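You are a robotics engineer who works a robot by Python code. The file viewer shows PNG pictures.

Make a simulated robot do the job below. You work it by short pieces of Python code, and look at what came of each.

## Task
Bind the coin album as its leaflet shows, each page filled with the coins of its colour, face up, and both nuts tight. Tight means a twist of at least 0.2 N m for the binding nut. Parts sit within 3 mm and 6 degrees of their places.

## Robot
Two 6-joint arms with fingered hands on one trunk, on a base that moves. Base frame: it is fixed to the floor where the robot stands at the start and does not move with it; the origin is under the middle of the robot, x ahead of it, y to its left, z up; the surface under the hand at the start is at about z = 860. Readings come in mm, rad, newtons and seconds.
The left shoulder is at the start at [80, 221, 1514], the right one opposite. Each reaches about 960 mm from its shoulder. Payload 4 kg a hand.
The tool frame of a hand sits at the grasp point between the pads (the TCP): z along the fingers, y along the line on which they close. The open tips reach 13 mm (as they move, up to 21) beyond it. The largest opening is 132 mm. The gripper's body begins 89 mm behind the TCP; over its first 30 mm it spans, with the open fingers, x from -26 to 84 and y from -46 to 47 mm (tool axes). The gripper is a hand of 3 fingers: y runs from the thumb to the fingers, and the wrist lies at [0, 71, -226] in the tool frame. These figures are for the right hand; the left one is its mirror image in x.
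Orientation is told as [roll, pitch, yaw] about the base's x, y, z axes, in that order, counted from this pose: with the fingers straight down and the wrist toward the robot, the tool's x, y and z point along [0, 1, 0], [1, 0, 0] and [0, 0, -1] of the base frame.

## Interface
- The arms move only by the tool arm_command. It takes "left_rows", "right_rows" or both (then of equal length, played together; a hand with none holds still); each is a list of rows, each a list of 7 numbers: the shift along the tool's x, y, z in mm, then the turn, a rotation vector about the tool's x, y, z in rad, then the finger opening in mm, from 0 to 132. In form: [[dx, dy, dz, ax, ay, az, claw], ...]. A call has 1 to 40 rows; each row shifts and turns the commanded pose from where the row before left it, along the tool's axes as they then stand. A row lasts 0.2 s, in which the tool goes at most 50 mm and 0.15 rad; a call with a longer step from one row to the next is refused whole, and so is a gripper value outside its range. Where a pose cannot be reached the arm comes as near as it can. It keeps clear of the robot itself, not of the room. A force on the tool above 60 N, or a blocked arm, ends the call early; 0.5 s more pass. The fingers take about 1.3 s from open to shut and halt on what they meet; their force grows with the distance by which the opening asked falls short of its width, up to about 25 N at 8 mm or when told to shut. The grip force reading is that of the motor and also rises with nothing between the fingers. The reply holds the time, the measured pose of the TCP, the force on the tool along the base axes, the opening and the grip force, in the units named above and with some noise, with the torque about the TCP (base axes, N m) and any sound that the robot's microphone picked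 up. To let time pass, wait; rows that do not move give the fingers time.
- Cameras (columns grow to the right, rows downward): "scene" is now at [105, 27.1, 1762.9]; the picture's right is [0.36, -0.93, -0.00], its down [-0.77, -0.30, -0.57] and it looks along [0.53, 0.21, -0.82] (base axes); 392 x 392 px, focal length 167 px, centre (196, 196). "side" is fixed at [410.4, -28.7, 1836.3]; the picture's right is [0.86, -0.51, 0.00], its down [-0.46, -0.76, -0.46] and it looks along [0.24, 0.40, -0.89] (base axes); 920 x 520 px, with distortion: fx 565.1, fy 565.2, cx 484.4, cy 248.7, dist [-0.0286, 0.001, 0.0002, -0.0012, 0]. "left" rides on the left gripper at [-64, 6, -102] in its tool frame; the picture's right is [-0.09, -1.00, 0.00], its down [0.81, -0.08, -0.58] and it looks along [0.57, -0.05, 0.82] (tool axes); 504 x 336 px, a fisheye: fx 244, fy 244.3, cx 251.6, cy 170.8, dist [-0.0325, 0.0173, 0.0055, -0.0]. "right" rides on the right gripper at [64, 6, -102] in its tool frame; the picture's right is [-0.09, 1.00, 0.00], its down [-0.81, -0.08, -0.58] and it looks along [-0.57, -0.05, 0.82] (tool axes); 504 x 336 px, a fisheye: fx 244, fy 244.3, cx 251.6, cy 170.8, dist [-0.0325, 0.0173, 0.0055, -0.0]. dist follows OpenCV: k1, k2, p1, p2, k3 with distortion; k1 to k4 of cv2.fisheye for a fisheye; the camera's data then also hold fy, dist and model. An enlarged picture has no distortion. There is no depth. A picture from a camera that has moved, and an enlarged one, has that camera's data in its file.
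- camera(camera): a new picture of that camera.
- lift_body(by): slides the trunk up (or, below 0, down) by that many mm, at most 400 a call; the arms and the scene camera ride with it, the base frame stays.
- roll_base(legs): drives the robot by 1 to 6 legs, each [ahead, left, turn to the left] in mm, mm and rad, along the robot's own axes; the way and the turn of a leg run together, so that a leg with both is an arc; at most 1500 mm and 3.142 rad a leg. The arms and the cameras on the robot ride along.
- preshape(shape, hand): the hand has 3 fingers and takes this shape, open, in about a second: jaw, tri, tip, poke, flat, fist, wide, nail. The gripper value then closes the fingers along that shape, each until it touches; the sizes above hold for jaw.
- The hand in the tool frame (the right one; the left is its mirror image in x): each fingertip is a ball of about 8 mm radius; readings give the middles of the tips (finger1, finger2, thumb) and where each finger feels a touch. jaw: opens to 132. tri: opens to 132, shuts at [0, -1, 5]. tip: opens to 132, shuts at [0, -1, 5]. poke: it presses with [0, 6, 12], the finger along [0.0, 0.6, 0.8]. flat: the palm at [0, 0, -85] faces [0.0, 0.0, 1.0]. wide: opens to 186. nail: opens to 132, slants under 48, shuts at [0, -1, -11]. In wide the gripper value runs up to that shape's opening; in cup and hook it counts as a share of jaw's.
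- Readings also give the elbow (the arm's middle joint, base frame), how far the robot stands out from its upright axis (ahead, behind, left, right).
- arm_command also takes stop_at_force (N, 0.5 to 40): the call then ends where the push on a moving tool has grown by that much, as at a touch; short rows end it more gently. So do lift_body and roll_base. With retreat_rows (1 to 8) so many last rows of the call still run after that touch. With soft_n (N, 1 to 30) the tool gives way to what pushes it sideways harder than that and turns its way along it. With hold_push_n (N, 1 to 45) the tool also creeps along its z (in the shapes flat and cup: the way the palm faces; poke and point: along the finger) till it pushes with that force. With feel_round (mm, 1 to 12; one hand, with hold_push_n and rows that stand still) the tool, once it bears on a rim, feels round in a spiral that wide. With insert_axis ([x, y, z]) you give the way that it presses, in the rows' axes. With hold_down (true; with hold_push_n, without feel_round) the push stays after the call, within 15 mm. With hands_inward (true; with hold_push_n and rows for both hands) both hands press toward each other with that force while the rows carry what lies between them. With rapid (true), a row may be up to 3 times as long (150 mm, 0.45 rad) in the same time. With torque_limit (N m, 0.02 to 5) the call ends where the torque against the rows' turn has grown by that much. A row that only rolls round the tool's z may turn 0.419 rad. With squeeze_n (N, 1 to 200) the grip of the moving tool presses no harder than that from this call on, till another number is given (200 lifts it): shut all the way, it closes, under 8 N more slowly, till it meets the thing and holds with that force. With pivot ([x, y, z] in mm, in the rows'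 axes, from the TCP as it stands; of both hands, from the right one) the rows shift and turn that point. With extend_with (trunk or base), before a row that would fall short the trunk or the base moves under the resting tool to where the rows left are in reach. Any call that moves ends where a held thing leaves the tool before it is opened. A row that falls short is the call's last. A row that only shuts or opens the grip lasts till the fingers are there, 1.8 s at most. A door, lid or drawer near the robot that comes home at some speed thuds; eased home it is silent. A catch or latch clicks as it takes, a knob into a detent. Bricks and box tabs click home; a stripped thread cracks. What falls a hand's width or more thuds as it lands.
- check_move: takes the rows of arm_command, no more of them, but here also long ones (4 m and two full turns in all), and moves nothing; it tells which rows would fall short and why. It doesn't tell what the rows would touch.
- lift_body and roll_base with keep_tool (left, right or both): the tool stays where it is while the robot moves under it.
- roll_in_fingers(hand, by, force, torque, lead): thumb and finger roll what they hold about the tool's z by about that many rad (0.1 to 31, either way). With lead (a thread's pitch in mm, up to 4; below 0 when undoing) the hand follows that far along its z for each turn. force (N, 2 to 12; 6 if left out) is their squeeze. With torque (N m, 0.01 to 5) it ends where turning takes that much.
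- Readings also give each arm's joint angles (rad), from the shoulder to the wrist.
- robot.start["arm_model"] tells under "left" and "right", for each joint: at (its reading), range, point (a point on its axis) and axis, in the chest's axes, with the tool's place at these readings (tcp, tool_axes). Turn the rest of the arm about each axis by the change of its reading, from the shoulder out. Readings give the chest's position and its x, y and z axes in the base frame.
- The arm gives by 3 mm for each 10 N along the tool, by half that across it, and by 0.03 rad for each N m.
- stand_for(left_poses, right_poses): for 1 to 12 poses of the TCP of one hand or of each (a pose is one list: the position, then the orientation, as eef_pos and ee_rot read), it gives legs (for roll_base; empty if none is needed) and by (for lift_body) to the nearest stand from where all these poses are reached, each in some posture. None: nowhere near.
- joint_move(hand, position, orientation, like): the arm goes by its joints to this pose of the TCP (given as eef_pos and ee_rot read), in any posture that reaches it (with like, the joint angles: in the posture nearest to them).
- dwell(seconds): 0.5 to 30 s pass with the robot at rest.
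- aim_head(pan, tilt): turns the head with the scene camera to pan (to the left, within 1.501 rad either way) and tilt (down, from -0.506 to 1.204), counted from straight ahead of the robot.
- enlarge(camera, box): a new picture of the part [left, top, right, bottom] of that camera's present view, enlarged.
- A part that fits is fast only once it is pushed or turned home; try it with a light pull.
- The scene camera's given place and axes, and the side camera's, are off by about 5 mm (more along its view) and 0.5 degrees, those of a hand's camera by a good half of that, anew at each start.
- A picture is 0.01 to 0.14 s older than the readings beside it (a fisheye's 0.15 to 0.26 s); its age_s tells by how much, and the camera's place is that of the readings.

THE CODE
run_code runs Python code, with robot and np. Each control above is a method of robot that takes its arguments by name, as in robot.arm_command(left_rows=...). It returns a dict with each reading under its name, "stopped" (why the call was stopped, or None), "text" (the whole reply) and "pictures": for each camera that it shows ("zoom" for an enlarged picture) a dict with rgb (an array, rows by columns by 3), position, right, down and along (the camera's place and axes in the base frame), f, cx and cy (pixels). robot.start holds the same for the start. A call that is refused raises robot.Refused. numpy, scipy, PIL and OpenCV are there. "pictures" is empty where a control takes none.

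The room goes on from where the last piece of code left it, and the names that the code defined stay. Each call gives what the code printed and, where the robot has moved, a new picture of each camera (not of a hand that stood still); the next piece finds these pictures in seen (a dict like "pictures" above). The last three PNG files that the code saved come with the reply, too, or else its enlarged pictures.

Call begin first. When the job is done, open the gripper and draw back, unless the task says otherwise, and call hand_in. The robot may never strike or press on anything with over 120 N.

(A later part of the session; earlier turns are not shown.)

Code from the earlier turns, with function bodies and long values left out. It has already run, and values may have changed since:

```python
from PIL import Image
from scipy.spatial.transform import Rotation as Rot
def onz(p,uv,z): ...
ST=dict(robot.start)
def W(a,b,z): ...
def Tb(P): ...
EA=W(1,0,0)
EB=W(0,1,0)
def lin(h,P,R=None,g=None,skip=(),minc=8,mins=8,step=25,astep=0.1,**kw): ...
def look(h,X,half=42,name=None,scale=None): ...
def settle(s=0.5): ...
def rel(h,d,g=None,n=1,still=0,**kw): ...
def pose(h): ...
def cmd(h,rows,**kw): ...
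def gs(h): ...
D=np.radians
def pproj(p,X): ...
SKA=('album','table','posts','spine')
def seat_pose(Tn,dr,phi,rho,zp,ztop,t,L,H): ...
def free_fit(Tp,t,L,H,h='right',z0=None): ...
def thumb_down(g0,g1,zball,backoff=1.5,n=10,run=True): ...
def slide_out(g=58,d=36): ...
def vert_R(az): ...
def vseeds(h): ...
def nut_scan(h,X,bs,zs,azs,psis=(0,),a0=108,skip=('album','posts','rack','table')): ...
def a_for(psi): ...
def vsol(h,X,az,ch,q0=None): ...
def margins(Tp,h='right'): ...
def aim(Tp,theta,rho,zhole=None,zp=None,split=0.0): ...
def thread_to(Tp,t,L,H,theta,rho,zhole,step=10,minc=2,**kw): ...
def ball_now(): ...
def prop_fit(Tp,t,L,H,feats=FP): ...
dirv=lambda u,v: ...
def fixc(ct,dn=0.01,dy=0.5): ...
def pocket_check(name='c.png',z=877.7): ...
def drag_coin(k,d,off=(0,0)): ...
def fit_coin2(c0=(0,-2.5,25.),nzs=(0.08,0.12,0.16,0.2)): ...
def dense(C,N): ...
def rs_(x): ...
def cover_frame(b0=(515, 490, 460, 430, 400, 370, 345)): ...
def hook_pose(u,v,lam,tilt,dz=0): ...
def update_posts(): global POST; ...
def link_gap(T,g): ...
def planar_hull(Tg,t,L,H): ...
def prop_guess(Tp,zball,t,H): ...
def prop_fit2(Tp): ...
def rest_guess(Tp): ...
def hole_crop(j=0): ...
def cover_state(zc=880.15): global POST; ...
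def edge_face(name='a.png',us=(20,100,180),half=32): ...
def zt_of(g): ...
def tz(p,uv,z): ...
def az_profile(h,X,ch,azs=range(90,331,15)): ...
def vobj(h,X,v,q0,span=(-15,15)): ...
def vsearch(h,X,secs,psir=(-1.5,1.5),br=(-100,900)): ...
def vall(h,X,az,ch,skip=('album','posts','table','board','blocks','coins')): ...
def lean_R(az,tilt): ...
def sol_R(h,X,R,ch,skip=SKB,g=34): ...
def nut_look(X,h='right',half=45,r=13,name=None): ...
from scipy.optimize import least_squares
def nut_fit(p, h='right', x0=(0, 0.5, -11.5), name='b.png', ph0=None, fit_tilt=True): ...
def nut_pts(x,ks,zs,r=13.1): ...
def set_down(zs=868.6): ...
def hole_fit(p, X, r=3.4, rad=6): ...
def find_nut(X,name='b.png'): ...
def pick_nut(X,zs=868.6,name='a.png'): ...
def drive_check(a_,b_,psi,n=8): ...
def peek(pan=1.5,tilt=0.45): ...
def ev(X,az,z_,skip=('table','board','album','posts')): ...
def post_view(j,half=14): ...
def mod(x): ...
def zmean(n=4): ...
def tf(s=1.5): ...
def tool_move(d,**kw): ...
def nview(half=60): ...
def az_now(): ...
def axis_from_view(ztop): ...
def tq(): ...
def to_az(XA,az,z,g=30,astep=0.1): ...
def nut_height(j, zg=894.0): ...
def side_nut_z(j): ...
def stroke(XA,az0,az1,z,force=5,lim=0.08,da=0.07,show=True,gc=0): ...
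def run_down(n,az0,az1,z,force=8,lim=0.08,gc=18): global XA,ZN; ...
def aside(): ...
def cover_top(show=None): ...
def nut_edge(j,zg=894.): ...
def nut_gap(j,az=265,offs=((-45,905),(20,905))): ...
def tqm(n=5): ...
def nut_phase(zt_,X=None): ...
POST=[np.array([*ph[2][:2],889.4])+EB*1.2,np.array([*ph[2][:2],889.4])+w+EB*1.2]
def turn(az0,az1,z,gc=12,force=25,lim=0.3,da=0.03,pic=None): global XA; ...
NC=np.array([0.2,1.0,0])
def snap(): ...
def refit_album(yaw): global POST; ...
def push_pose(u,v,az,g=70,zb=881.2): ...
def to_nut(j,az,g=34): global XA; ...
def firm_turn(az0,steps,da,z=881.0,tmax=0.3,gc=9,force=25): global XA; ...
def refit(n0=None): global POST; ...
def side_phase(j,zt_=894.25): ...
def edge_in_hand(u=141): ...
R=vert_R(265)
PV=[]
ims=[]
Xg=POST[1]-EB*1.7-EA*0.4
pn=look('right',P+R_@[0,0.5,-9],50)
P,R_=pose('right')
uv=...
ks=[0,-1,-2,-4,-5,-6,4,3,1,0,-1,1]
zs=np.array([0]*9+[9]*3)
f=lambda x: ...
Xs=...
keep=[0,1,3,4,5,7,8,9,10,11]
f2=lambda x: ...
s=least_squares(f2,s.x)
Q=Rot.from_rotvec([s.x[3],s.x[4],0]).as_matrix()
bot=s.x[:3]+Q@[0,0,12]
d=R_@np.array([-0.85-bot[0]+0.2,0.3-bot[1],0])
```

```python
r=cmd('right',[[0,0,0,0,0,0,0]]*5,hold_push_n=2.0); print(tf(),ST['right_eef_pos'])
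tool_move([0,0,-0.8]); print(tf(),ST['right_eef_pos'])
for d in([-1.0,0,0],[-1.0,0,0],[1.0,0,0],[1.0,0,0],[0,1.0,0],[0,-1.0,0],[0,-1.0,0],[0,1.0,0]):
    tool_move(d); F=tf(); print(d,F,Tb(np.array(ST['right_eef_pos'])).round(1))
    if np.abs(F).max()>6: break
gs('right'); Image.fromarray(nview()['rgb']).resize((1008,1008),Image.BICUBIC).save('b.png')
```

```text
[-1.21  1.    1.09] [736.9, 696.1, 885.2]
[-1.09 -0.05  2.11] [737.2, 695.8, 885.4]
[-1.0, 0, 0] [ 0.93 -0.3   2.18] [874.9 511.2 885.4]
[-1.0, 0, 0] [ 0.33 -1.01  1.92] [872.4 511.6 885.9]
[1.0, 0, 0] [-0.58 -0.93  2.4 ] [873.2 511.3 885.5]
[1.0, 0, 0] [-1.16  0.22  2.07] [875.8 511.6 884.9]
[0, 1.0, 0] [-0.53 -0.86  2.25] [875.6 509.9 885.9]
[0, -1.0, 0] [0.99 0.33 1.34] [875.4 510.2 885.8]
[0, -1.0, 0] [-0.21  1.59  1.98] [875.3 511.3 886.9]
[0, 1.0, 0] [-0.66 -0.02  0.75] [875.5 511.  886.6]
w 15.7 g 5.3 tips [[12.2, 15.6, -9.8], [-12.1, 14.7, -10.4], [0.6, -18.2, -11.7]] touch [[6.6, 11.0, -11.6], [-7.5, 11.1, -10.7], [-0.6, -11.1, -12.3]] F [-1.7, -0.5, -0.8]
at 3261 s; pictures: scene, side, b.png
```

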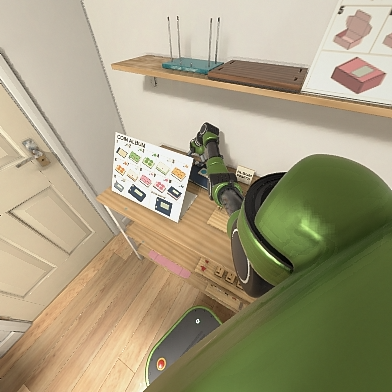

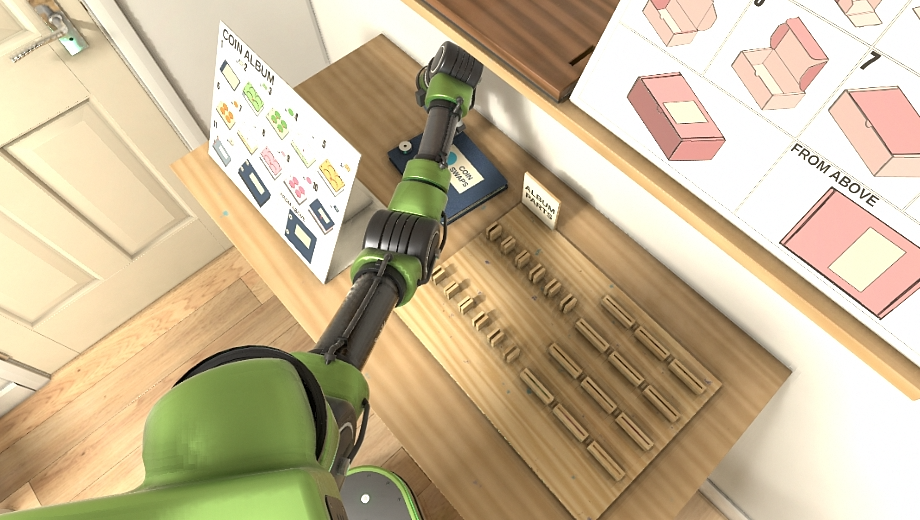

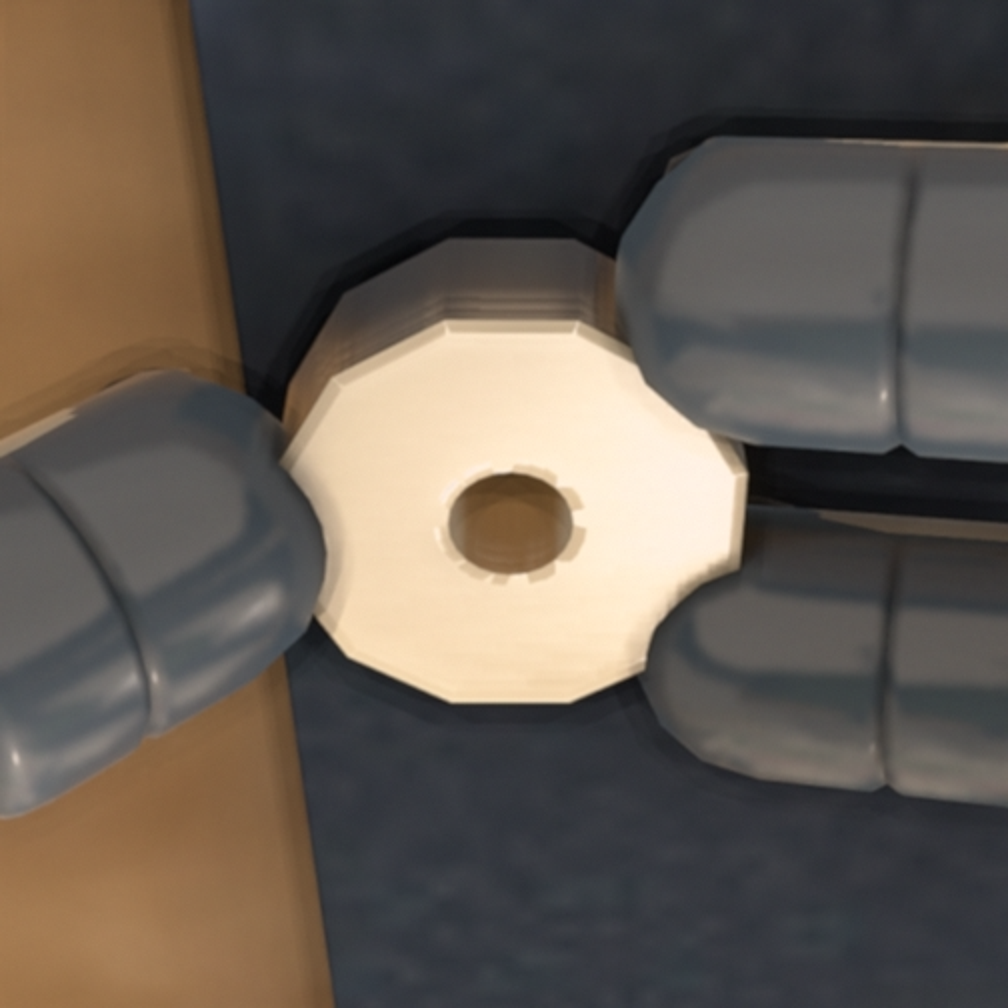

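```python
tool_move([0,0,1.5]); print(tf())
r=cmd('right',[[0,0,0.005,0,0,0.04,0]]*9,torque_limit=0.1,pivot=[*map(float,NC)]); snap()
cmd('right',[[0,0,0,0,0,0,g] for g in(24,33,33)]); settle()
ZN=898.7; ph=nut_phase(ZN); XA=ph[2]; XH=XA.copy(); print(ph[:2],Tb(XA))
def run2(n,az0=283,az1=243,gc=17,force=8,lim=0.1,zmin=882.3):
    global XA,ZN
    ph0=nut_phase(ZN,XA)[0]
    for i in range(n):
        z=max(ZN-14,zmin); st=stroke(XA,az0,az1,z,force,lim,gc=gc,show=False) if False else None
        to_az(XA,az0,z,g=32); settle(); cmd('right',[[0,0,0,0,0,0,gc]]*2,squeeze_n=force); settle()
        an=D(az0-az1); k=int(np.ceil(an/0.06)); r=cmd('right',[[0,0,0.11/k,0,0,an/k,gc]]*k,torque_limit=lim,pivot=[*map(float,NC)]); T=tq()[2]; w=(ST['right_width'],ST['right_gripper_force']); F=tf(0.5); az=az_now()
        cmd('right',[[0,0,0,0,0,0,32]]*2); settle(); ph1,e1,Y=nut_phase(ZN,XA); d=(ph0-ph1)%30; ph0=ph1
        tot=d+30 if (az0-az)>30 and 4<d<(az0-az)-30+8 else (d if d<28 else d-30)
        ZN-=tot/360; XA=0.7*Y+0.15*XA+0.15*XH; print('az',az,'T',T,'w',w,'F',F,'d',round(d,1),'turned',round(tot),'ZN %.2f'%ZN,Tb(Y)[:2].round(1))
        if r['stopped'] or tot<8: return False
    return True
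run2(8); Image.fromarray(nview()['rgb']).resize((1008,1008),Image.BICUBIC).save('b.png')
```

```text
[ 2.24 -0.62 -1.48]
w 16.2 g 5.0 y [14.9, 14.7, -18.2] z [-11.2, -10.4, -11.7] touch [-11.0, -11.0, -11.9] F [ 0.3 -0.6 -1. ] Tz -0.04 az 244.6
(14.7, 0.013) [874.345 510.781 898.7  ]
az 243.1 T -0.01 w (18.8, 5.8) F [1.36 1.21 0.29] d 9.4 turned 39 ZN 898.59 [874.6 507.7]
az 243.2 T -0.03 w (18.3, 4.7) F [ 1.93  0.2  -0.23] d 8.1 turned 38 ZN 898.48 [873.5 509.5]
az 242.8 T -0.02 w (18.7, 6.2) F [ 1.05  0.58 -0.13] d 5.4 turned 35 ZN 898.39 [873.6 508.2]
az 243.0 T 0.01 w (17.8, 2.4) F [-0.43 -0.69  0.24] d 25.6 turned 26 ZN 898.32 [874.1 509.3]
az 243.1 T -0.04 w (18.2, 3.1) F [-0.33 -0.81  0.01] d 8.0 turned 38 ZN 898.21 [874.8 507.9]
az 243.4 T -0.05 w (18.4, 3.6) F [ 0.93  0.03 -0.04] d 8.8 turned 39 ZN 898.10 [874.5 507.5]
az 242.9 T -0.04 w (19.2, 5.2) F [0.94 0.87 0.22] d 6.0 turned 36 ZN 898.00 [874.1 505.4]
az 243.1 T -0.06 w (17.6, 1.8) F [ 0.63  0.42 -0.31] d 20.3 turned 20 ZN 897.95 [874.8 506. ]
at 3349 s; pictures: scene, right, side, b.png
```

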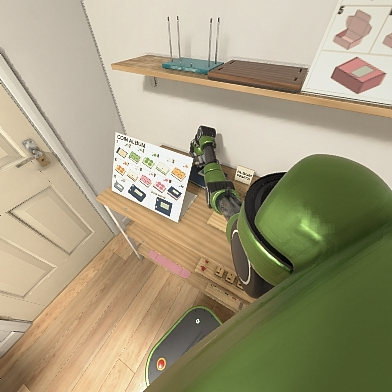

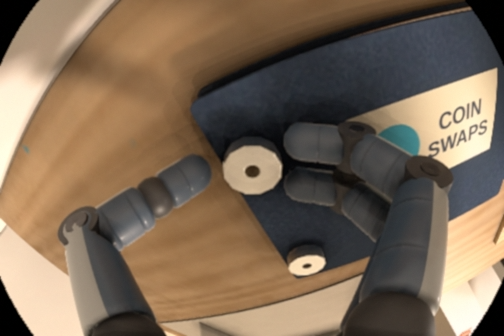

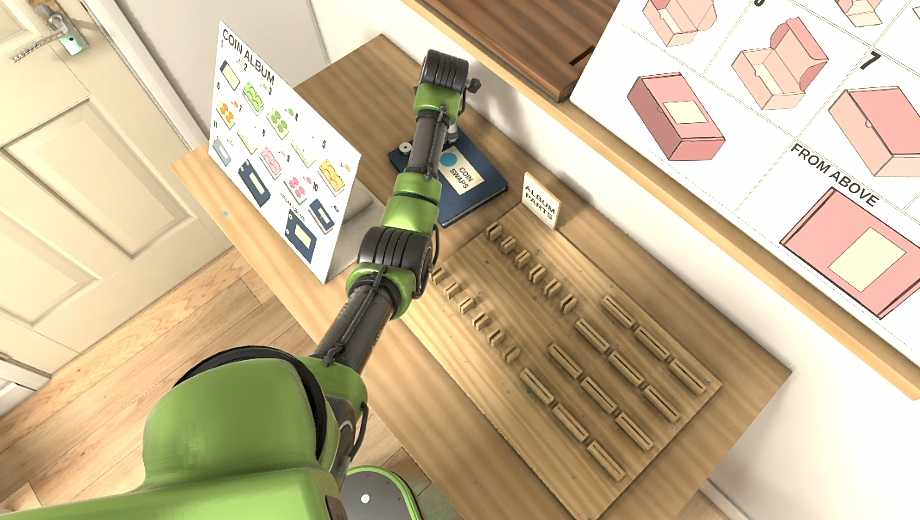

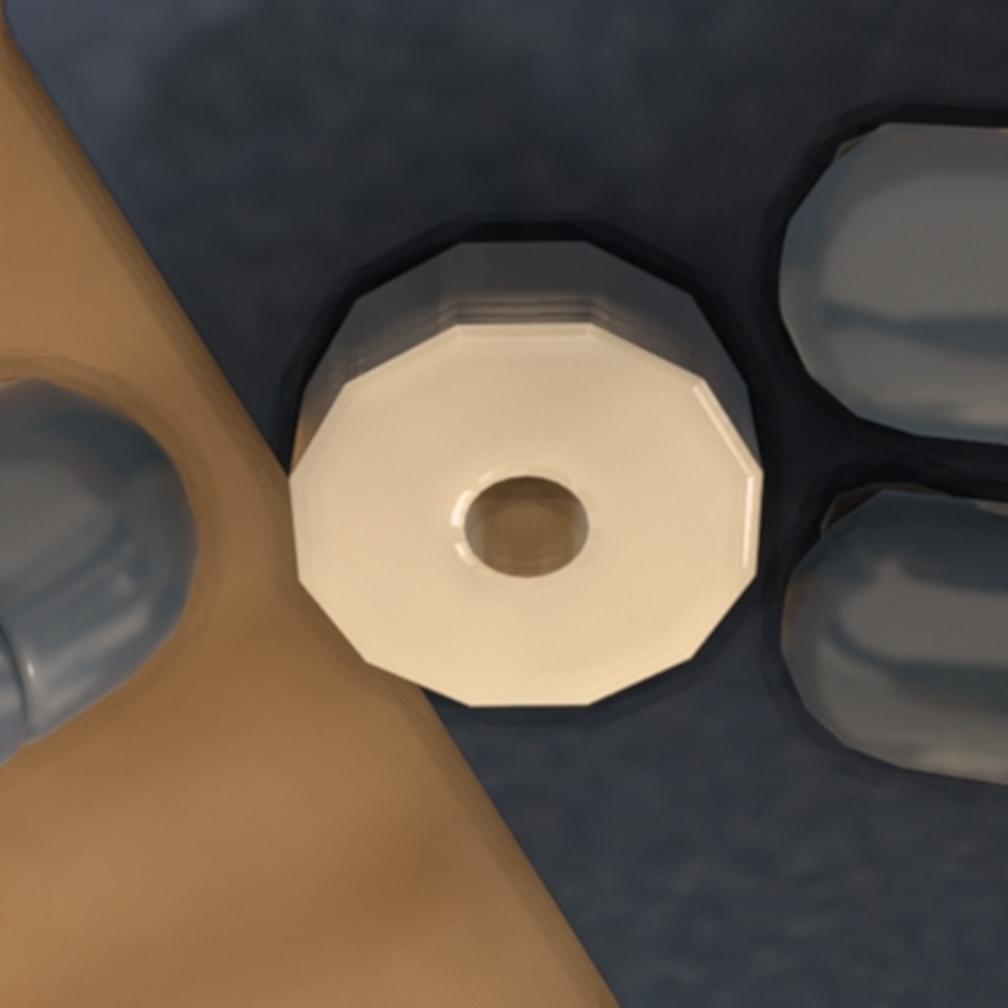

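```python
def run2(n,az0=283,az1=243,gc=16,force=8,lim=0.1,zmin=882.3):
    global XA,ZN
    ph0=nut_phase(ZN,XA)[0]
    for i in range(n):
        z=max(ZN-14,zmin)
        to_az(XA,az0,z,g=32); settle(); cmd('right',[[0,0,0,0,0,0,gc]]*2,squeeze_n=force); settle()
        an=D(az0-az1); k=int(np.ceil(an/0.06)); r=cmd('right',[[0,0,0.11/k,0,0,an/k,gc]]*k,torque_limit=lim,pivot=[*map(float,NC)]); T=tq()[2]; w=(ST['right_width'],ST['right_gripper_force']); F=tf(0.5); az=az_now()
        cmd('right',[[0,0,0,0,0,0,32]]*2); settle(); ph1,e1,Y=nut_phase(ZN,XA); d=(ph0-ph1)%30; ph0=ph1
        tot=d+30 if (az0-az)>30 and 3<d<(az0-az)-30+5 else (d if d<28.5 else d-30)
        ZN-=tot/360; e=XH-Y; e[2]=0; XA=Y+e*min(0.5,1.3/np.linalg.norm(e)); print('az',az,'T',T,'w',w,'F',F,'d',round(d,1),'turned',round(tot),'ZN %.2f'%ZN,Tb(Y)[:2].round(1))
        if r['stopped'] or tot<3: return False
    return True
XH=W(874,511,898); XA=nut_phase(ZN,XA)[2]+EB*1.2
run2(16); Image.fromarray(nview()['rgb']).resize((1008,1008),Image.BICUBIC).save('b.png')
```

```text
az 243.2 T -0.03 w (17.8, 6.0) F [ 2.06 -1.06  0.04] d 9.3 turned 39 ZN 897.84 [874.  506.1]
az 243.1 T -0.03 w (18.4, 5.9) F [ 1.88  1.1  -0.35] d 10.4 turned 40 ZN 897.72 [873.6 507.1]
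az 243.0 T -0.02 w (18.4, 7.4) F [ 0.64  1.39 -0.16] d 7.8 turned 38 ZN 897.62 [873.1 506.2]
az 242.8 T -0.06 w (18.8, 7.5) F [0.72 1.31 0.4 ] d 2.7 turned 3 ZN 897.61 [872.5 507.4]
at 3388 s; pictures: scene, side, b.png
```

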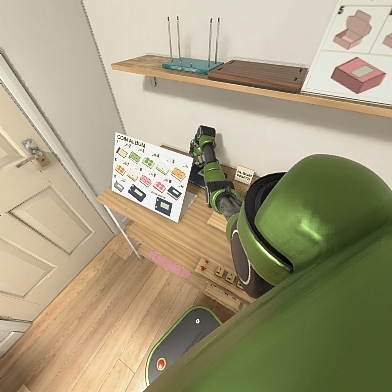

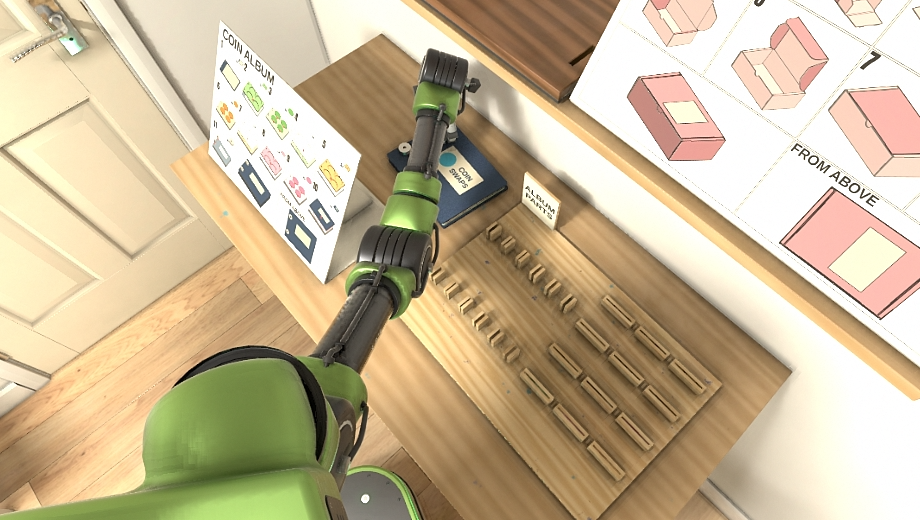

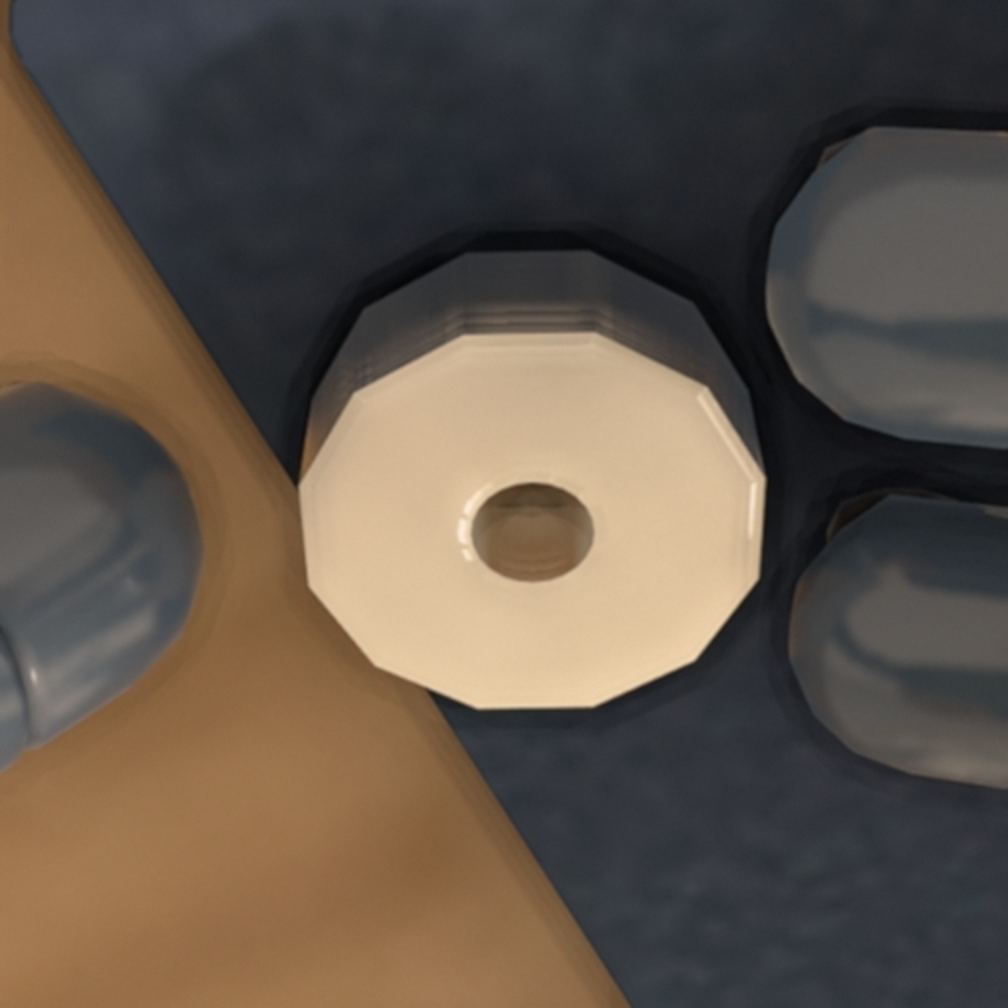

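```python
def one(az0,az1,gc=16,force=8,lim=0.1,zmin=882.3):
    global XA
    ph0=nut_phase(ZN,XA)[0]; z=max(ZN-14,zmin)
    to_az(XA,az0,z,g=32); settle(); cmd('right',[[0,0,0,0,0,0,gc]]*2,squeeze_n=force); settle()
    an=D(az0-az1); k=int(np.ceil(an/0.06)); r=cmd('right',[[0,0,0.11/k,0,0,an/k,gc]]*k,torque_limit=lim,pivot=[*map(float,NC)]); T=tq()[2]; w=(ST['right_width'],ST['right_gripper_force']); F=tf(0.5); az=az_now()
    cmd('right',[[0,0,0,0,0,0,32]]*2); settle(); ph1,e1,Y=nut_phase(ZN,XA); d=(ph0-ph1)%30
    e=XH-Y; e[2]=0; XA=Y+e*min(0.5,1.3/np.linalg.norm(e)); print('az',az0,az,'T',T,'w',w,'F',F,'d',round(d,1),'ZN %.2f'%ZN,Tb(Y)[:2].round(1)); return d,r['stopped']
def run3(n):
    global ZN
    for i in range(n):
        d,st=one(283,243)
        if st: return False
        if d<4 or d>27:
            d2,st=one(274,254)
            if st or d2<8 or d2>27: return False
            ZN-=(30+d2)/360
        else: ZN-=(d+30 if d<15 else d)/360
    return True
ZN-=0.08; print(run3(14)); Image.fromarray(nview()['rgb']).resize((1008,1008),Image.BICUBIC).save('b.png')
```

```text
az 283 243.1 T -0.02 w (17.9, 4.9) F [ 1.67  0.96 -0.47] d 1.2 ZN 897.53 [872.8 507.5]
az 274 254.1 T -0.04 w (18.2, 7.3) F [1.09 2.06 0.15] d 19.4 ZN 897.53 [871.3 507.7]
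az 283 243.2 T -0.02 w (17.6, 4.9) F [ 0.31  0.54 -0.15] d 3.7 ZN 897.39 [872.  507.6]
az 274 254.1 T -0.04 w (17.8, 4.2) F [1.23 1.45 0.04] d 18.9 ZN 897.39 [872.6 508.4]
az 283 243.2 T -0.02 w (17.5, 6.5) F [ 1.78  1.1  -0.27] d 4.2 ZN 897.26 [872.4 509. ]
az 283 242.8 T -0.04 w (18.0, 6.2) F [ 1.22  0.83 -0.01] d 4.0 ZN 897.16 [872.5 508.5]
az 283 243.1 T -0.08 w (18.8, 5.9) F [1.43 1.63 0.23] d 6.3 ZN 897.07 [872.  509.4]
az 283 243.0 T 0.01 w (17.9, 4.1) F [1.56 1.39 0.21] d 10.0 ZN 896.97 [873.1 508.6]
az 283 243.3 T -0.02 w (18.6, 6.0) F [0.53 0.69 0.12] d 8.0 ZN 896.86 [872.8 508.5]
az 283 242.8 T -0.05 w (17.4, 4.6) F [1.4  2.21 0.  ] d 3.3 ZN 896.75 [873.6 509.1]
az 274 254.1 T -0.03 w (18.5, 4.9) F [-0.19 -0.61 -0.08] d 16.1 ZN 896.75 [873.4 508.9]
az 283 243.0 T -0.03 w (18.9, 8.6) F [0.45 1.72 0.25] d 8.9 ZN 896.62 [872.8 509.7]
az 283 243.1 T -0.05 w (19.1, 7.1) F [ 1.65  0.91 -0.02] d 4.1 ZN 896.52 [873.5 508.7]
az 283 243.0 T -0.05 w (18.1, 4.8) F [0.31 1.21 0.09] d 4.5 ZN 896.42 [873.7 510.5]
az 283 243.0 T -0.05 w (18.6, 5.5) F [1.05 0.71 0.11] d 7.4 ZN 896.32 [876.  508.4]
az 283 243.5 T -0.05 w (17.6, 3.5) F [ 0.46 -0.13  0.29] d 8.1 ZN 896.22 [874.3 508.6]
az 283 242.9 T -0.02 w (18.2, 5.4) F [ 0.72  0.97 -0.08] d 8.9 ZN 896.12 [873.  509.2]
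True
at 3553 s; pictures: scene, side, b.png
```

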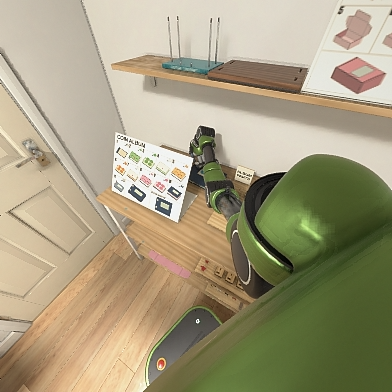

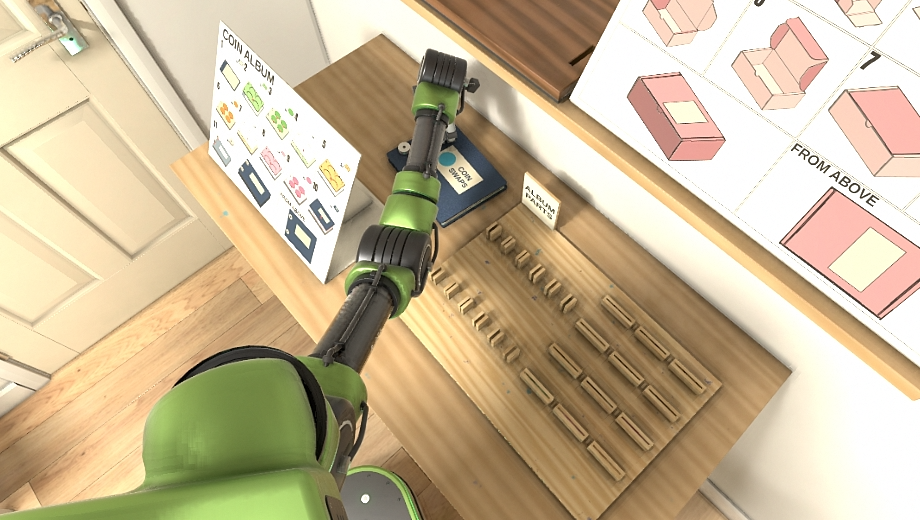

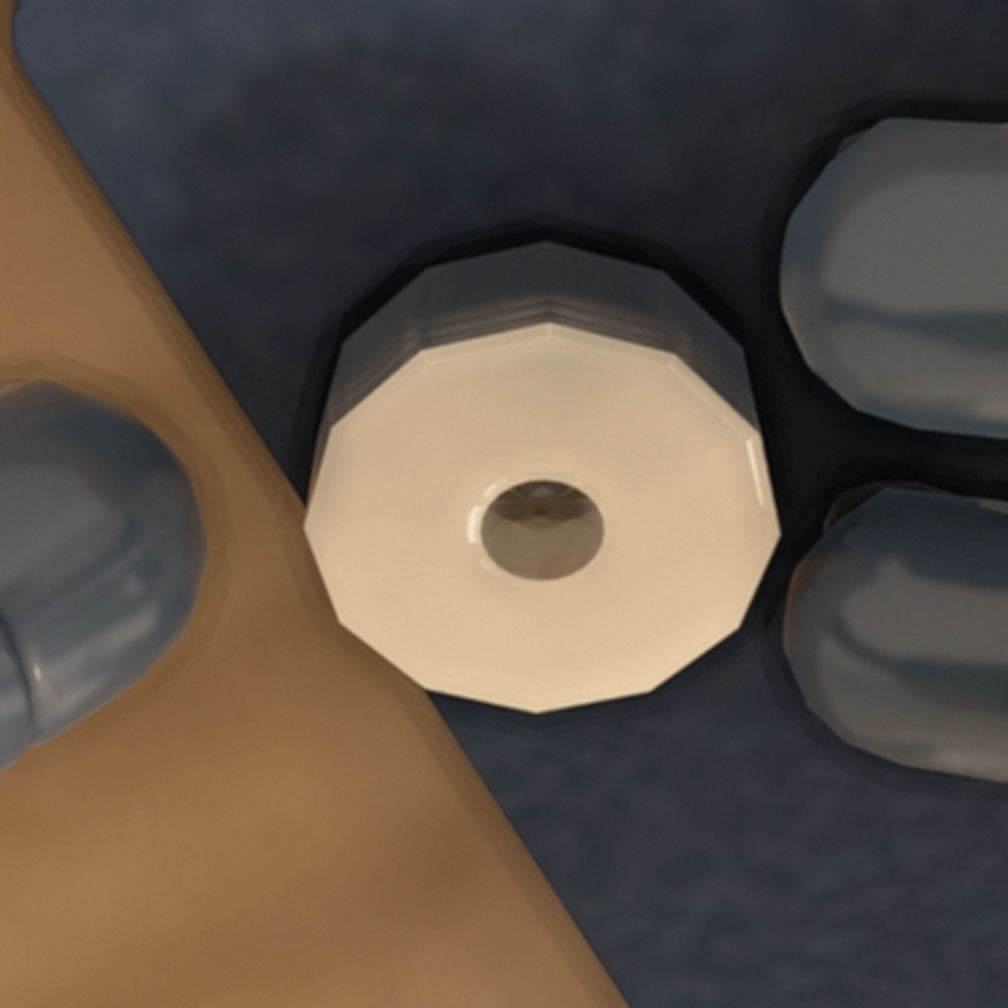

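```python
ZN=895.7
def run4(n):
    global ZN
    for i in range(n):
        d,st=one(277,251)
        if st or d<10 or d>28.5: return False
        ZN-=d/360*1.2
    return True
print(run4(16)); Image.fromarray(nview()['rgb']).resize((1008,1008),Image.BICUBIC).save('b.png')
```

```text
az 277 251.0 T -0.04 w (18.4, 7.7) F [-0.85  0.05 -0.12] d 15.2 ZN 895.70 [872.3 509. ]
az 277 251.3 T -0.01 w (18.3, 6.6) F [ 1.74  1.25 -0.11] d 27.0 ZN 895.65 [873.2 508.4]
az 277 251.0 T -0.06 w (17.6, 5.0) F [ 0.75  1.84 -0.08] d 21.6 ZN 895.56 [872.6 510.3]
az 277 251.1 T -0.08 w (17.7, 4.0) F [ 2.12 -0.83 -0.2 ] d 25.1 ZN 895.49 [874.1 509.2]
az 277 250.9 T -0.06 w (17.8, 7.4) F [-0.39 -0.18 -0.04] d 18.4 ZN 895.40 [871.9 508.2]
az 277 251.0 T -0.04 w (18.1, 4.9) F [-0.06  0.83  0.04] d 25.3 ZN 895.34 [870.7 510. ]
az 277 251.1 T -0.05 w (17.5, 4.9) F [0.59 0.85 0.49] d 22.6 ZN 895.26 [871.  510.8]
az 277 250.9 T -0.02 w (18.6, 5.8) F [-0.3   0.02  0.25] d 22.8 ZN 895.18 [871.8 511. ]
az 277 251.3 T 0.0 w (16.3, 2.7) F [ 0.86  0.62 -0.08] d 1.0 ZN 895.11 [870.2 510.6]
False
at 3632 s; pictures: scene, right, side, b.png
```

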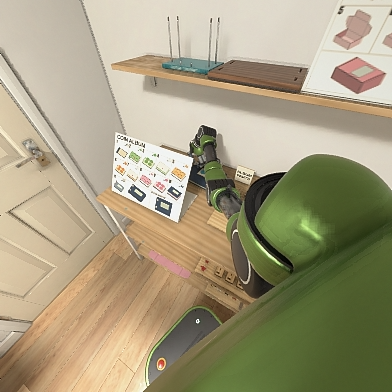

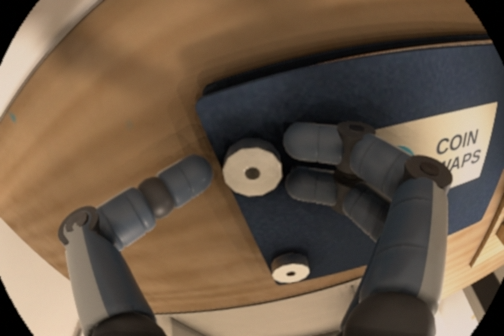

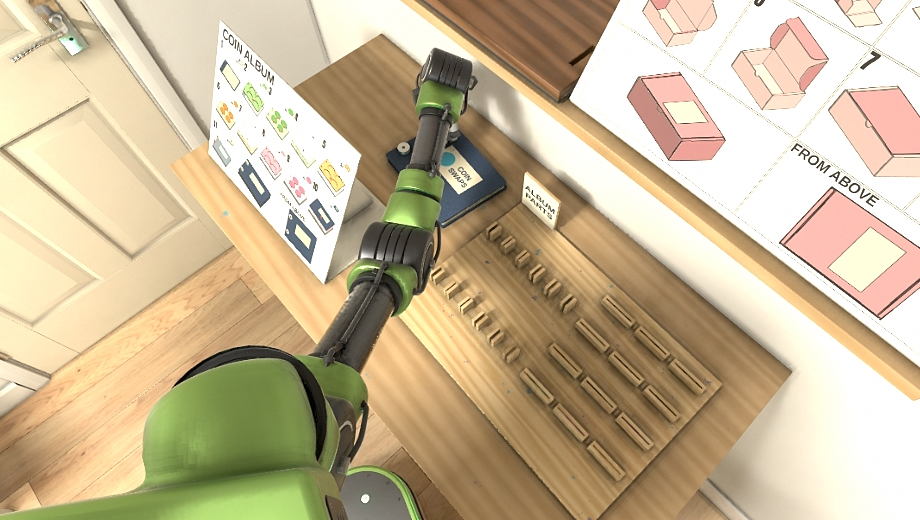

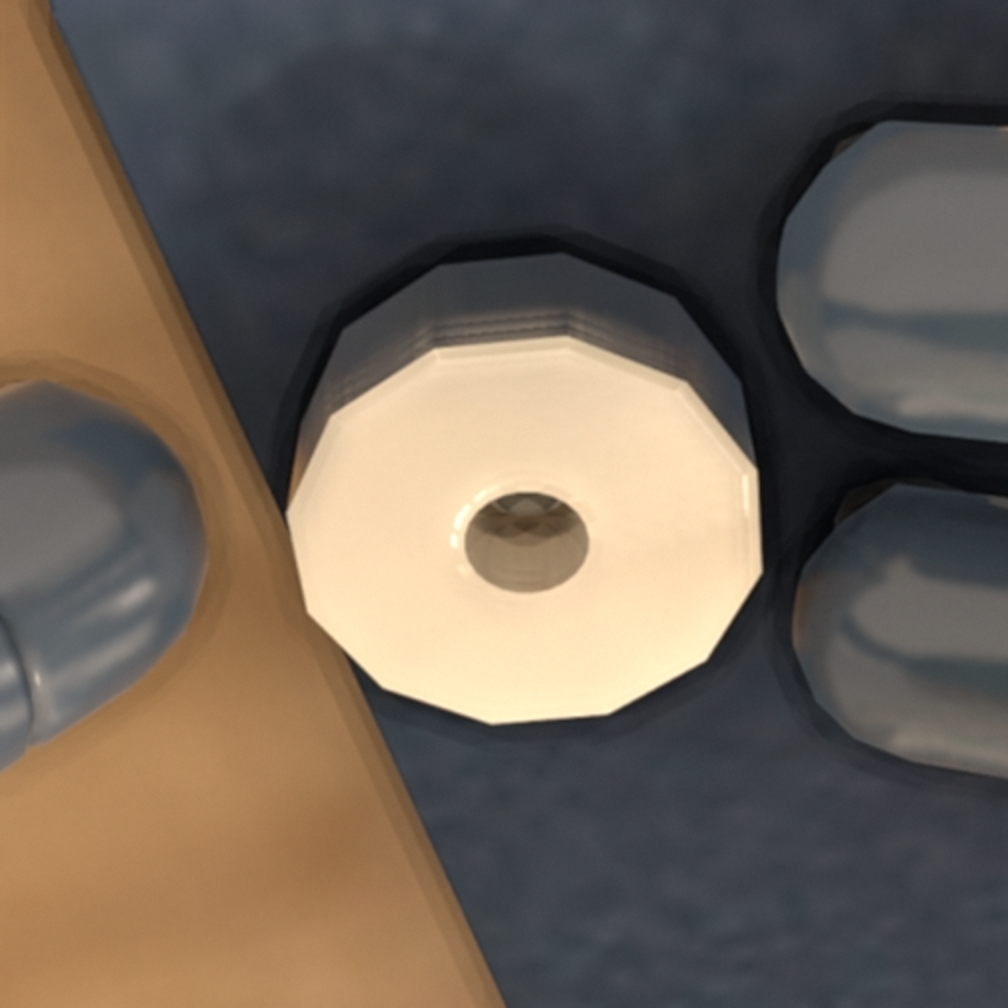

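```python
def run4(n,gc=14,force=10):
    global ZN
    bad=0
    for i in range(n):
        d,st=one(277,251,gc=gc,force=force,lim=0.12)
        if st: return False
        if d<10 or d>28.5: bad+=1
        else: bad=0; ZN=max(ZN-d/360*1.2,894.3)
        if bad==2: return False
    return True
print(run4(14)); Image.fromarray(nview()['rgb']).resize((1008,1008),Image.BICUBIC).save('b.png')
```

```text
az 277 250.8 T -0.04 w (17.7, 10.1) F [1.43 1.74 0.22] d 22.7 ZN 895.11 [870.1 510.4]
az 277 251.1 T -0.02 w (17.0, 7.0) F [ 0.98  1.24 -0.25] d 25.4 ZN 895.03 [871.8 510.9]
az 277 250.9 T -0.03 w (16.8, 9.7) F [1.51 1.67 0.16] d 24.9 ZN 894.95 [869.6 508.9]
az 277 251.0 T -0.04 w (17.4, 6.8) F [-0.86  0.35  0.06] d 23.0 ZN 894.86 [870.7 510.3]
az 277 251.0 T -0.04 w (18.4, 10.0) F [1.3  0.79 0.08] d 23.0 ZN 894.79 [868.7 510.8]
az 277 251.4 T -0.03 w (17.8, 7.8) F [ 1.62  1.41 -0.13] d 24.1 ZN 894.71 [871.5 509.1]
az 277 251.1 T -0.02 w (18.5, 10.1) F [ 1.88  1.94 -0.1 ] d 23.3 ZN 894.63 [869.6 509. ]
az 277 251.1 T -0.03 w (17.0, 6.9) F [0.76 0.82 0.03] d 21.8 ZN 894.55 [869.5 509.1]
az 277 251.0 T -0.01 w (16.6, 6.9) F [ 0.73 -0.07 -0.25] d 14.7 ZN 894.48 [870.4 509.9]
az 277 251.0 T -0.06 w (18.2, 10.1) F [ 0.33  0.65 -0.05] d 18.3 ZN 894.43 [870.5 508.7]
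az 277 250.8 T -0.07 w (16.8, 8.4) F [ 0.46  1.18 -0.07] d 9.2 ZN 894.37 [871.3 509. ]
az 277 251.1 T -0.07 w (17.5, 10.1) F [ 2.79  1.5  -2.5 ] d 14.3 ZN 894.37 [870.4 509.4]
az 277 251.3 T -0.11 w (17.3, 9.8) F [ 0.55 -0.16  0.9 ] d 20.9 ZN 894.32 [869.5 510.8]
az 277 250.9 T 0.01 w (14.1, 3.5) F [-0.14 -0.33 -0.18] d 2.3 ZN 894.30 [868.6 508.7]
True
at 3758 s; pictures: scene, side, b.png
```

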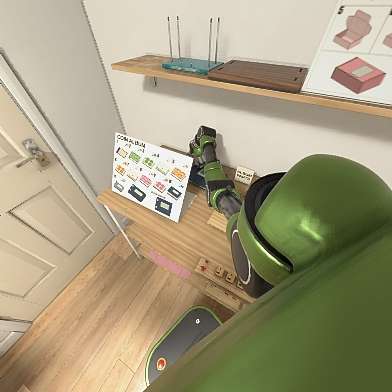

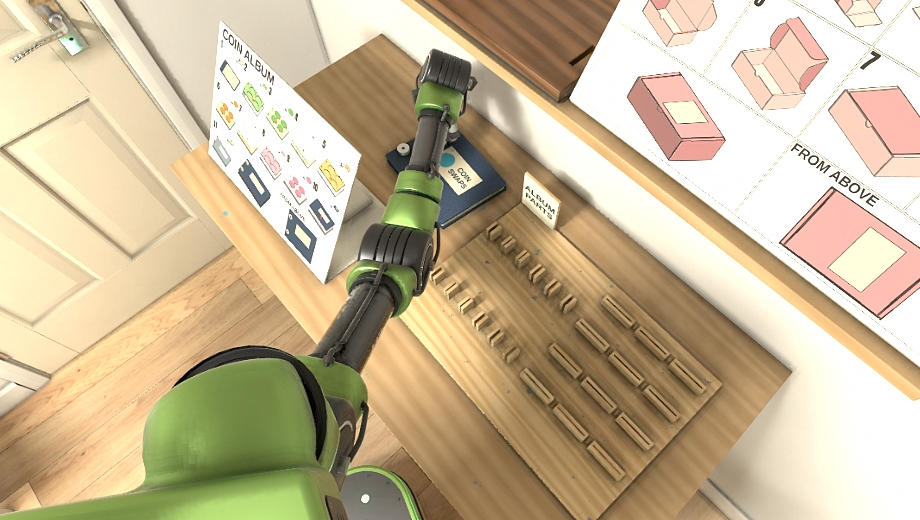

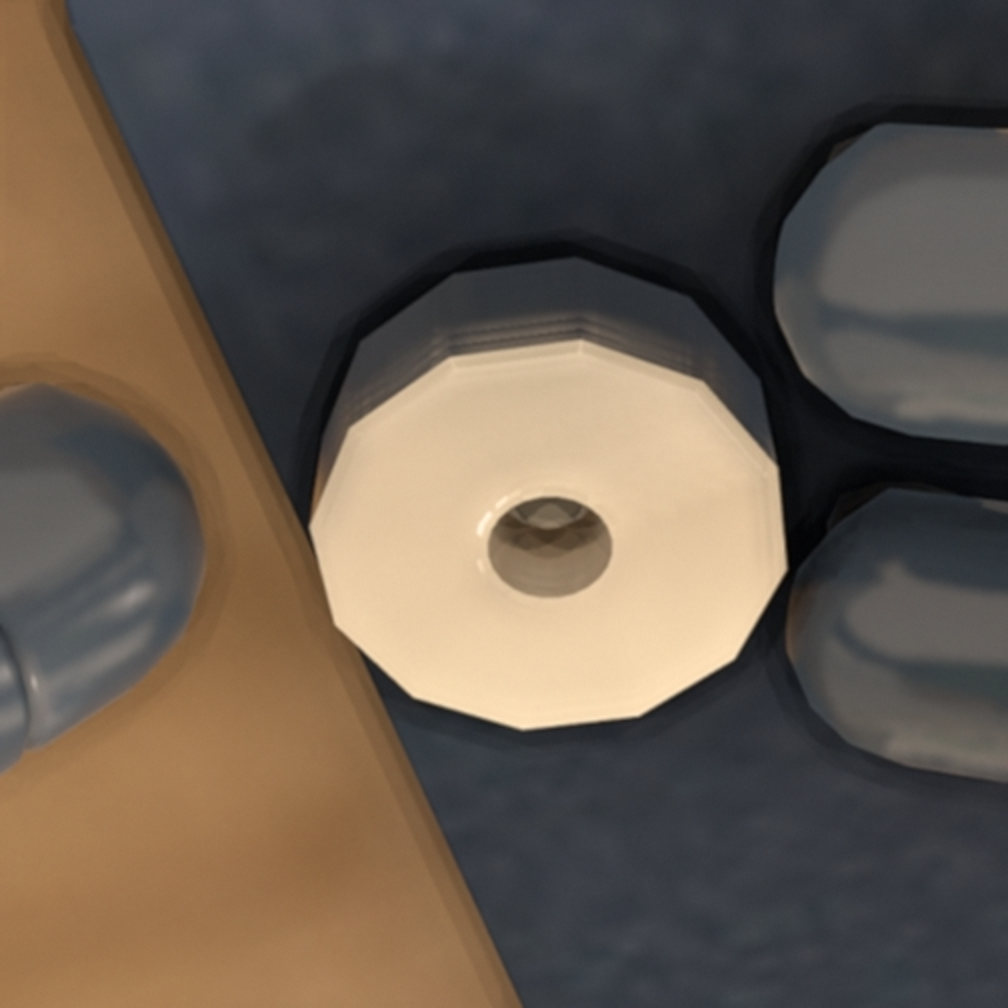

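```python
ZN=894.3; XA=nut_phase(ZN,XA)[2]
firm_turn(278,8,0.06,z=882.3,tmax=0.28)
```

```text
w 19.0 g 25.1 y [15.3, 16.1, -16.0] z [-12.5, -12.7, -14.7] touch [-11.8, -12.1, -13.9] F [ 0.9 -1.2  0.1] Tz 0.1 az 277.9
w 18.7 g 24.2 y [15.3, 16.1, -16.0] z [-12.5, -12.7, -14.7] touch [-11.9, -11.4, -14.0] F [ 0.3 -0.2  0.5] Tz -0.01 az 274.5
w 17.8 g 25.0 y [15.3, 16.1, -16.0] z [-12.5, -12.7, -14.7] touch [-10.7, -11.3, -14.3] F [ 0.5 -0.6 -0.1] Tz -0.04 az 271.2
w 17.4 g 24.7 y [15.3, 16.1, -16.0] z [-12.5, -12.7, -14.7] touch [-10.9, -11.8, -13.4] F [ 0.7 -0.5  0.2] Tz -0.11 az 267.9
w 17.0 g 24.5 y [15.3, 16.1, -15.8] z [-12.5, -12.7, -12.4] touch [-11.1, -11.9, -13.1] F [0.6 0.9 0.4] Tz -0.11 az 264.4
w 16.9 g 24.4 y [15.3, 16.1, -15.8] z [-12.5, -12.7, -12.4] touch [-10.1, -11.8, -13.2] F [ 0.5 -0.1  0.1] Tz -0.14 az 261.2
w 16.9 g 24.1 y [14.5, 16.1, -15.8] z [-11.6, -12.7, -12.4] touch [-10.9, -11.4, -12.6] F [0.3 0.5 0.1] Tz -0.1 az 257.7
w 16.9 g 24.6 y [13.9, 16.1, -15.8] z [-11.2, -12.7, -12.4] touch [-11.0, -12.0, -13.0] F [0.1 1.3 0.3] Tz -0.11 az 254.2
w 16.9 g 24.4 y [13.9, 16.1, -15.8] z [-11.2, -12.7, -12.4] touch [-11.3, -11.9, -13.0] F [1.  0.2 0.2] Tz -0.13 az 250.6
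held T [ 0.016 -0.039 -0.09 ] free T [-0.007  0.001 -0.013] phase 28.7 15.8 d -12.9 [867.479 510.025 894.3  ]
at 3782 s; pictures: scene, side, a.png
```

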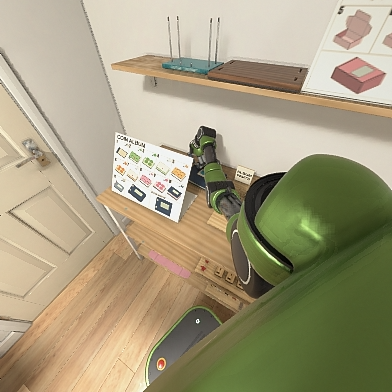

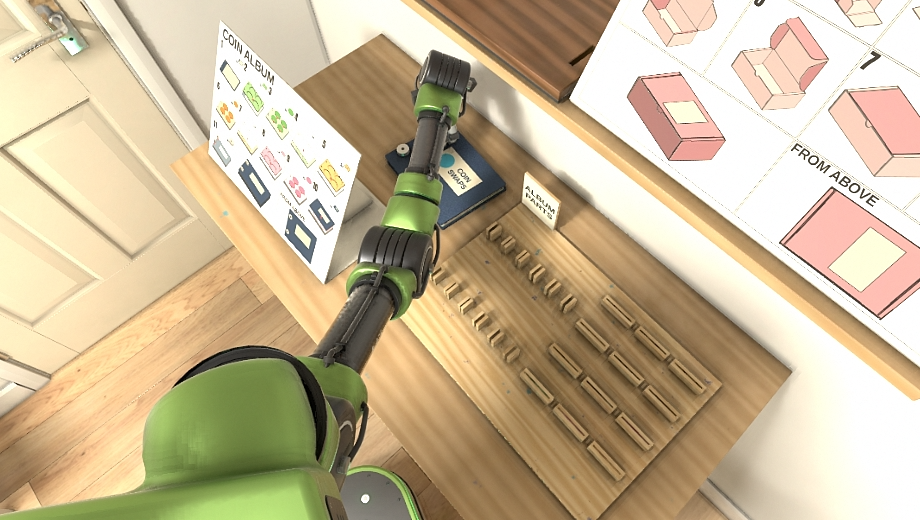

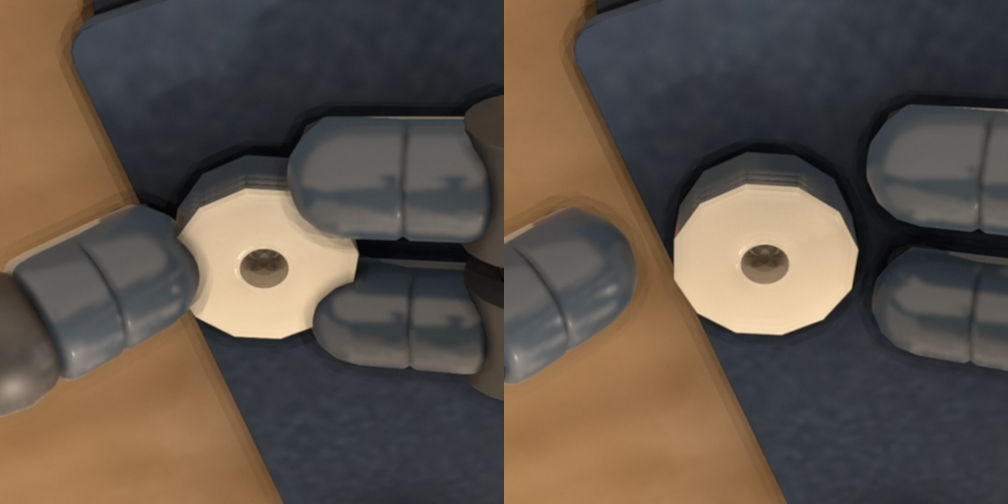

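```python
def firm2(az0,az1,z,tmax=0.3,gc=9,force=25,push=None,da=0.06):
    global XA
    to_az(XA,az0,z,g=33); settle(); ph0=nut_phase(ZN,XA)
    if np.linalg.norm((ph0[2]-XA)[:2])>1.2: XA=(XA+2*ph0[2])/3; to_az(XA,az0,z,g=33); settle()
    cmd('right',[[0,0,0,0,0,0,g] for g in(22,16,gc,gc)],squeeze_n=force); settle(); Ts=[tq()[2]]; kw={}
    if push: cmd('right',[[0,0,0,0,0,0,gc]]*4,hold_push_n=push); Ts.append(tq()[2])
    n=int(round(D(az0-az1)/da))
    for i in range(n):
        r=cmd('right',[[0,0,0,0,0,da/2,gc]]*2,torque_limit=0.25,pivot=[*map(float,NC)]); Ts.append(tq()[2])
        snd=[l for l in r['text'].split('\n') if 'sound' in l or 'hear' in l or 'crack' in l]
        if snd: print(snd)
        if -Ts[-1]>tmax or r['stopped']: break
    T=tqm(4); snap(); b=nview(75)['rgb']; cmd('right',[[0,0,0,0,0,0,33]]*2); settle()
    if push: rel('right',[0,0,max(0,z-pose('right')[0][2])+0.5]); settle()
    ph1=nut_phase(ZN,XA); XA=ph1[2]; d=(ph0[0]-ph1[0]+4)%30-4
    print('   T',[round(-float(t),2) for t in Ts],'held',-T[2],'turned %.1f'%d,Tb(XA)[:2].round(1))
    Image.fromarray(np.hstack([b,nview(75)['rgb']])).save('a.png'); return d,-T[2]
for i in range(5):
    d,T=firm2(280,252,882.3)
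    if T>0.24: break
```

```text
w 17.4 g 25.2 y [15.7, 14.6, -14.8] z [-11.9, -11.9, -14.1] touch [-5.0, -4.6, -5.9] F [-1.9  5.1 -7.9] Tz -0.09 az 252.6
   T [0.04, 0.04, 0.04, 0.15, 0.13, 0.11, 0.1, 0.16, 0.16] held 0.113 turned 20.7 [867.9 510.1]
w 15.2 g 19.2 y [13.3, 13.6, -15.0] z [-12.4, -12.0, -13.5] touch [-11.5, -11.3, -12.6] F [ 1.9  1.8 -0.3] Tz -0.14 az 252.7
   T [-0.03, 0.08, 0.12, 0.15, 0.13, 0.17, 0.16, 0.18, 0.22] held 0.175 turned 15.2 [869.9 509.9]
w 16.8 g 24.2 y [14.0, 16.3, -14.5] z [-12.5, -12.1, -14.6] touch [-5.1, -4.7, -5.5] F [ 3.4  3.3 -8.8] Tz -0.15 az 253.0
   T [0.01, 0.09, 0.04, 0.09, 0.13, 0.15, 0.17, 0.16, 0.17] held 0.18 turned 11.4 [866.8 516.9]
w 11.0 g 7.1 y [13.9, 14.0, -12.6] z [-10.8, -10.7, -13.3] touch [-9.3, -9.2, -13.1] F [-0.3  0.9 -4.4] Tz 0.03 az 252.5
   T [0.06, 0.08, 0.06, -0.17, -0.0, -0.01, 0.03, 0.04, 0.14] held 0.01 turned 2.7 [867.5 510.2]
w 17.2 g 24.6 y [13.2, 15.9, -16.2] z [-12.1, -12.6, -14.0] touch [-9.1, -12.0, -13.7] F [0.3 0.5 0.6] Tz -0.15 az 252.8
   T [0.07, 0.06, 0.13, 0.12, 0.09, 0.03, 0.06, 0.09, 0.13] held 0.148 turned -0.3 [867.2 511.9]
at 3870 s; pictures: scene, side, a.png
```

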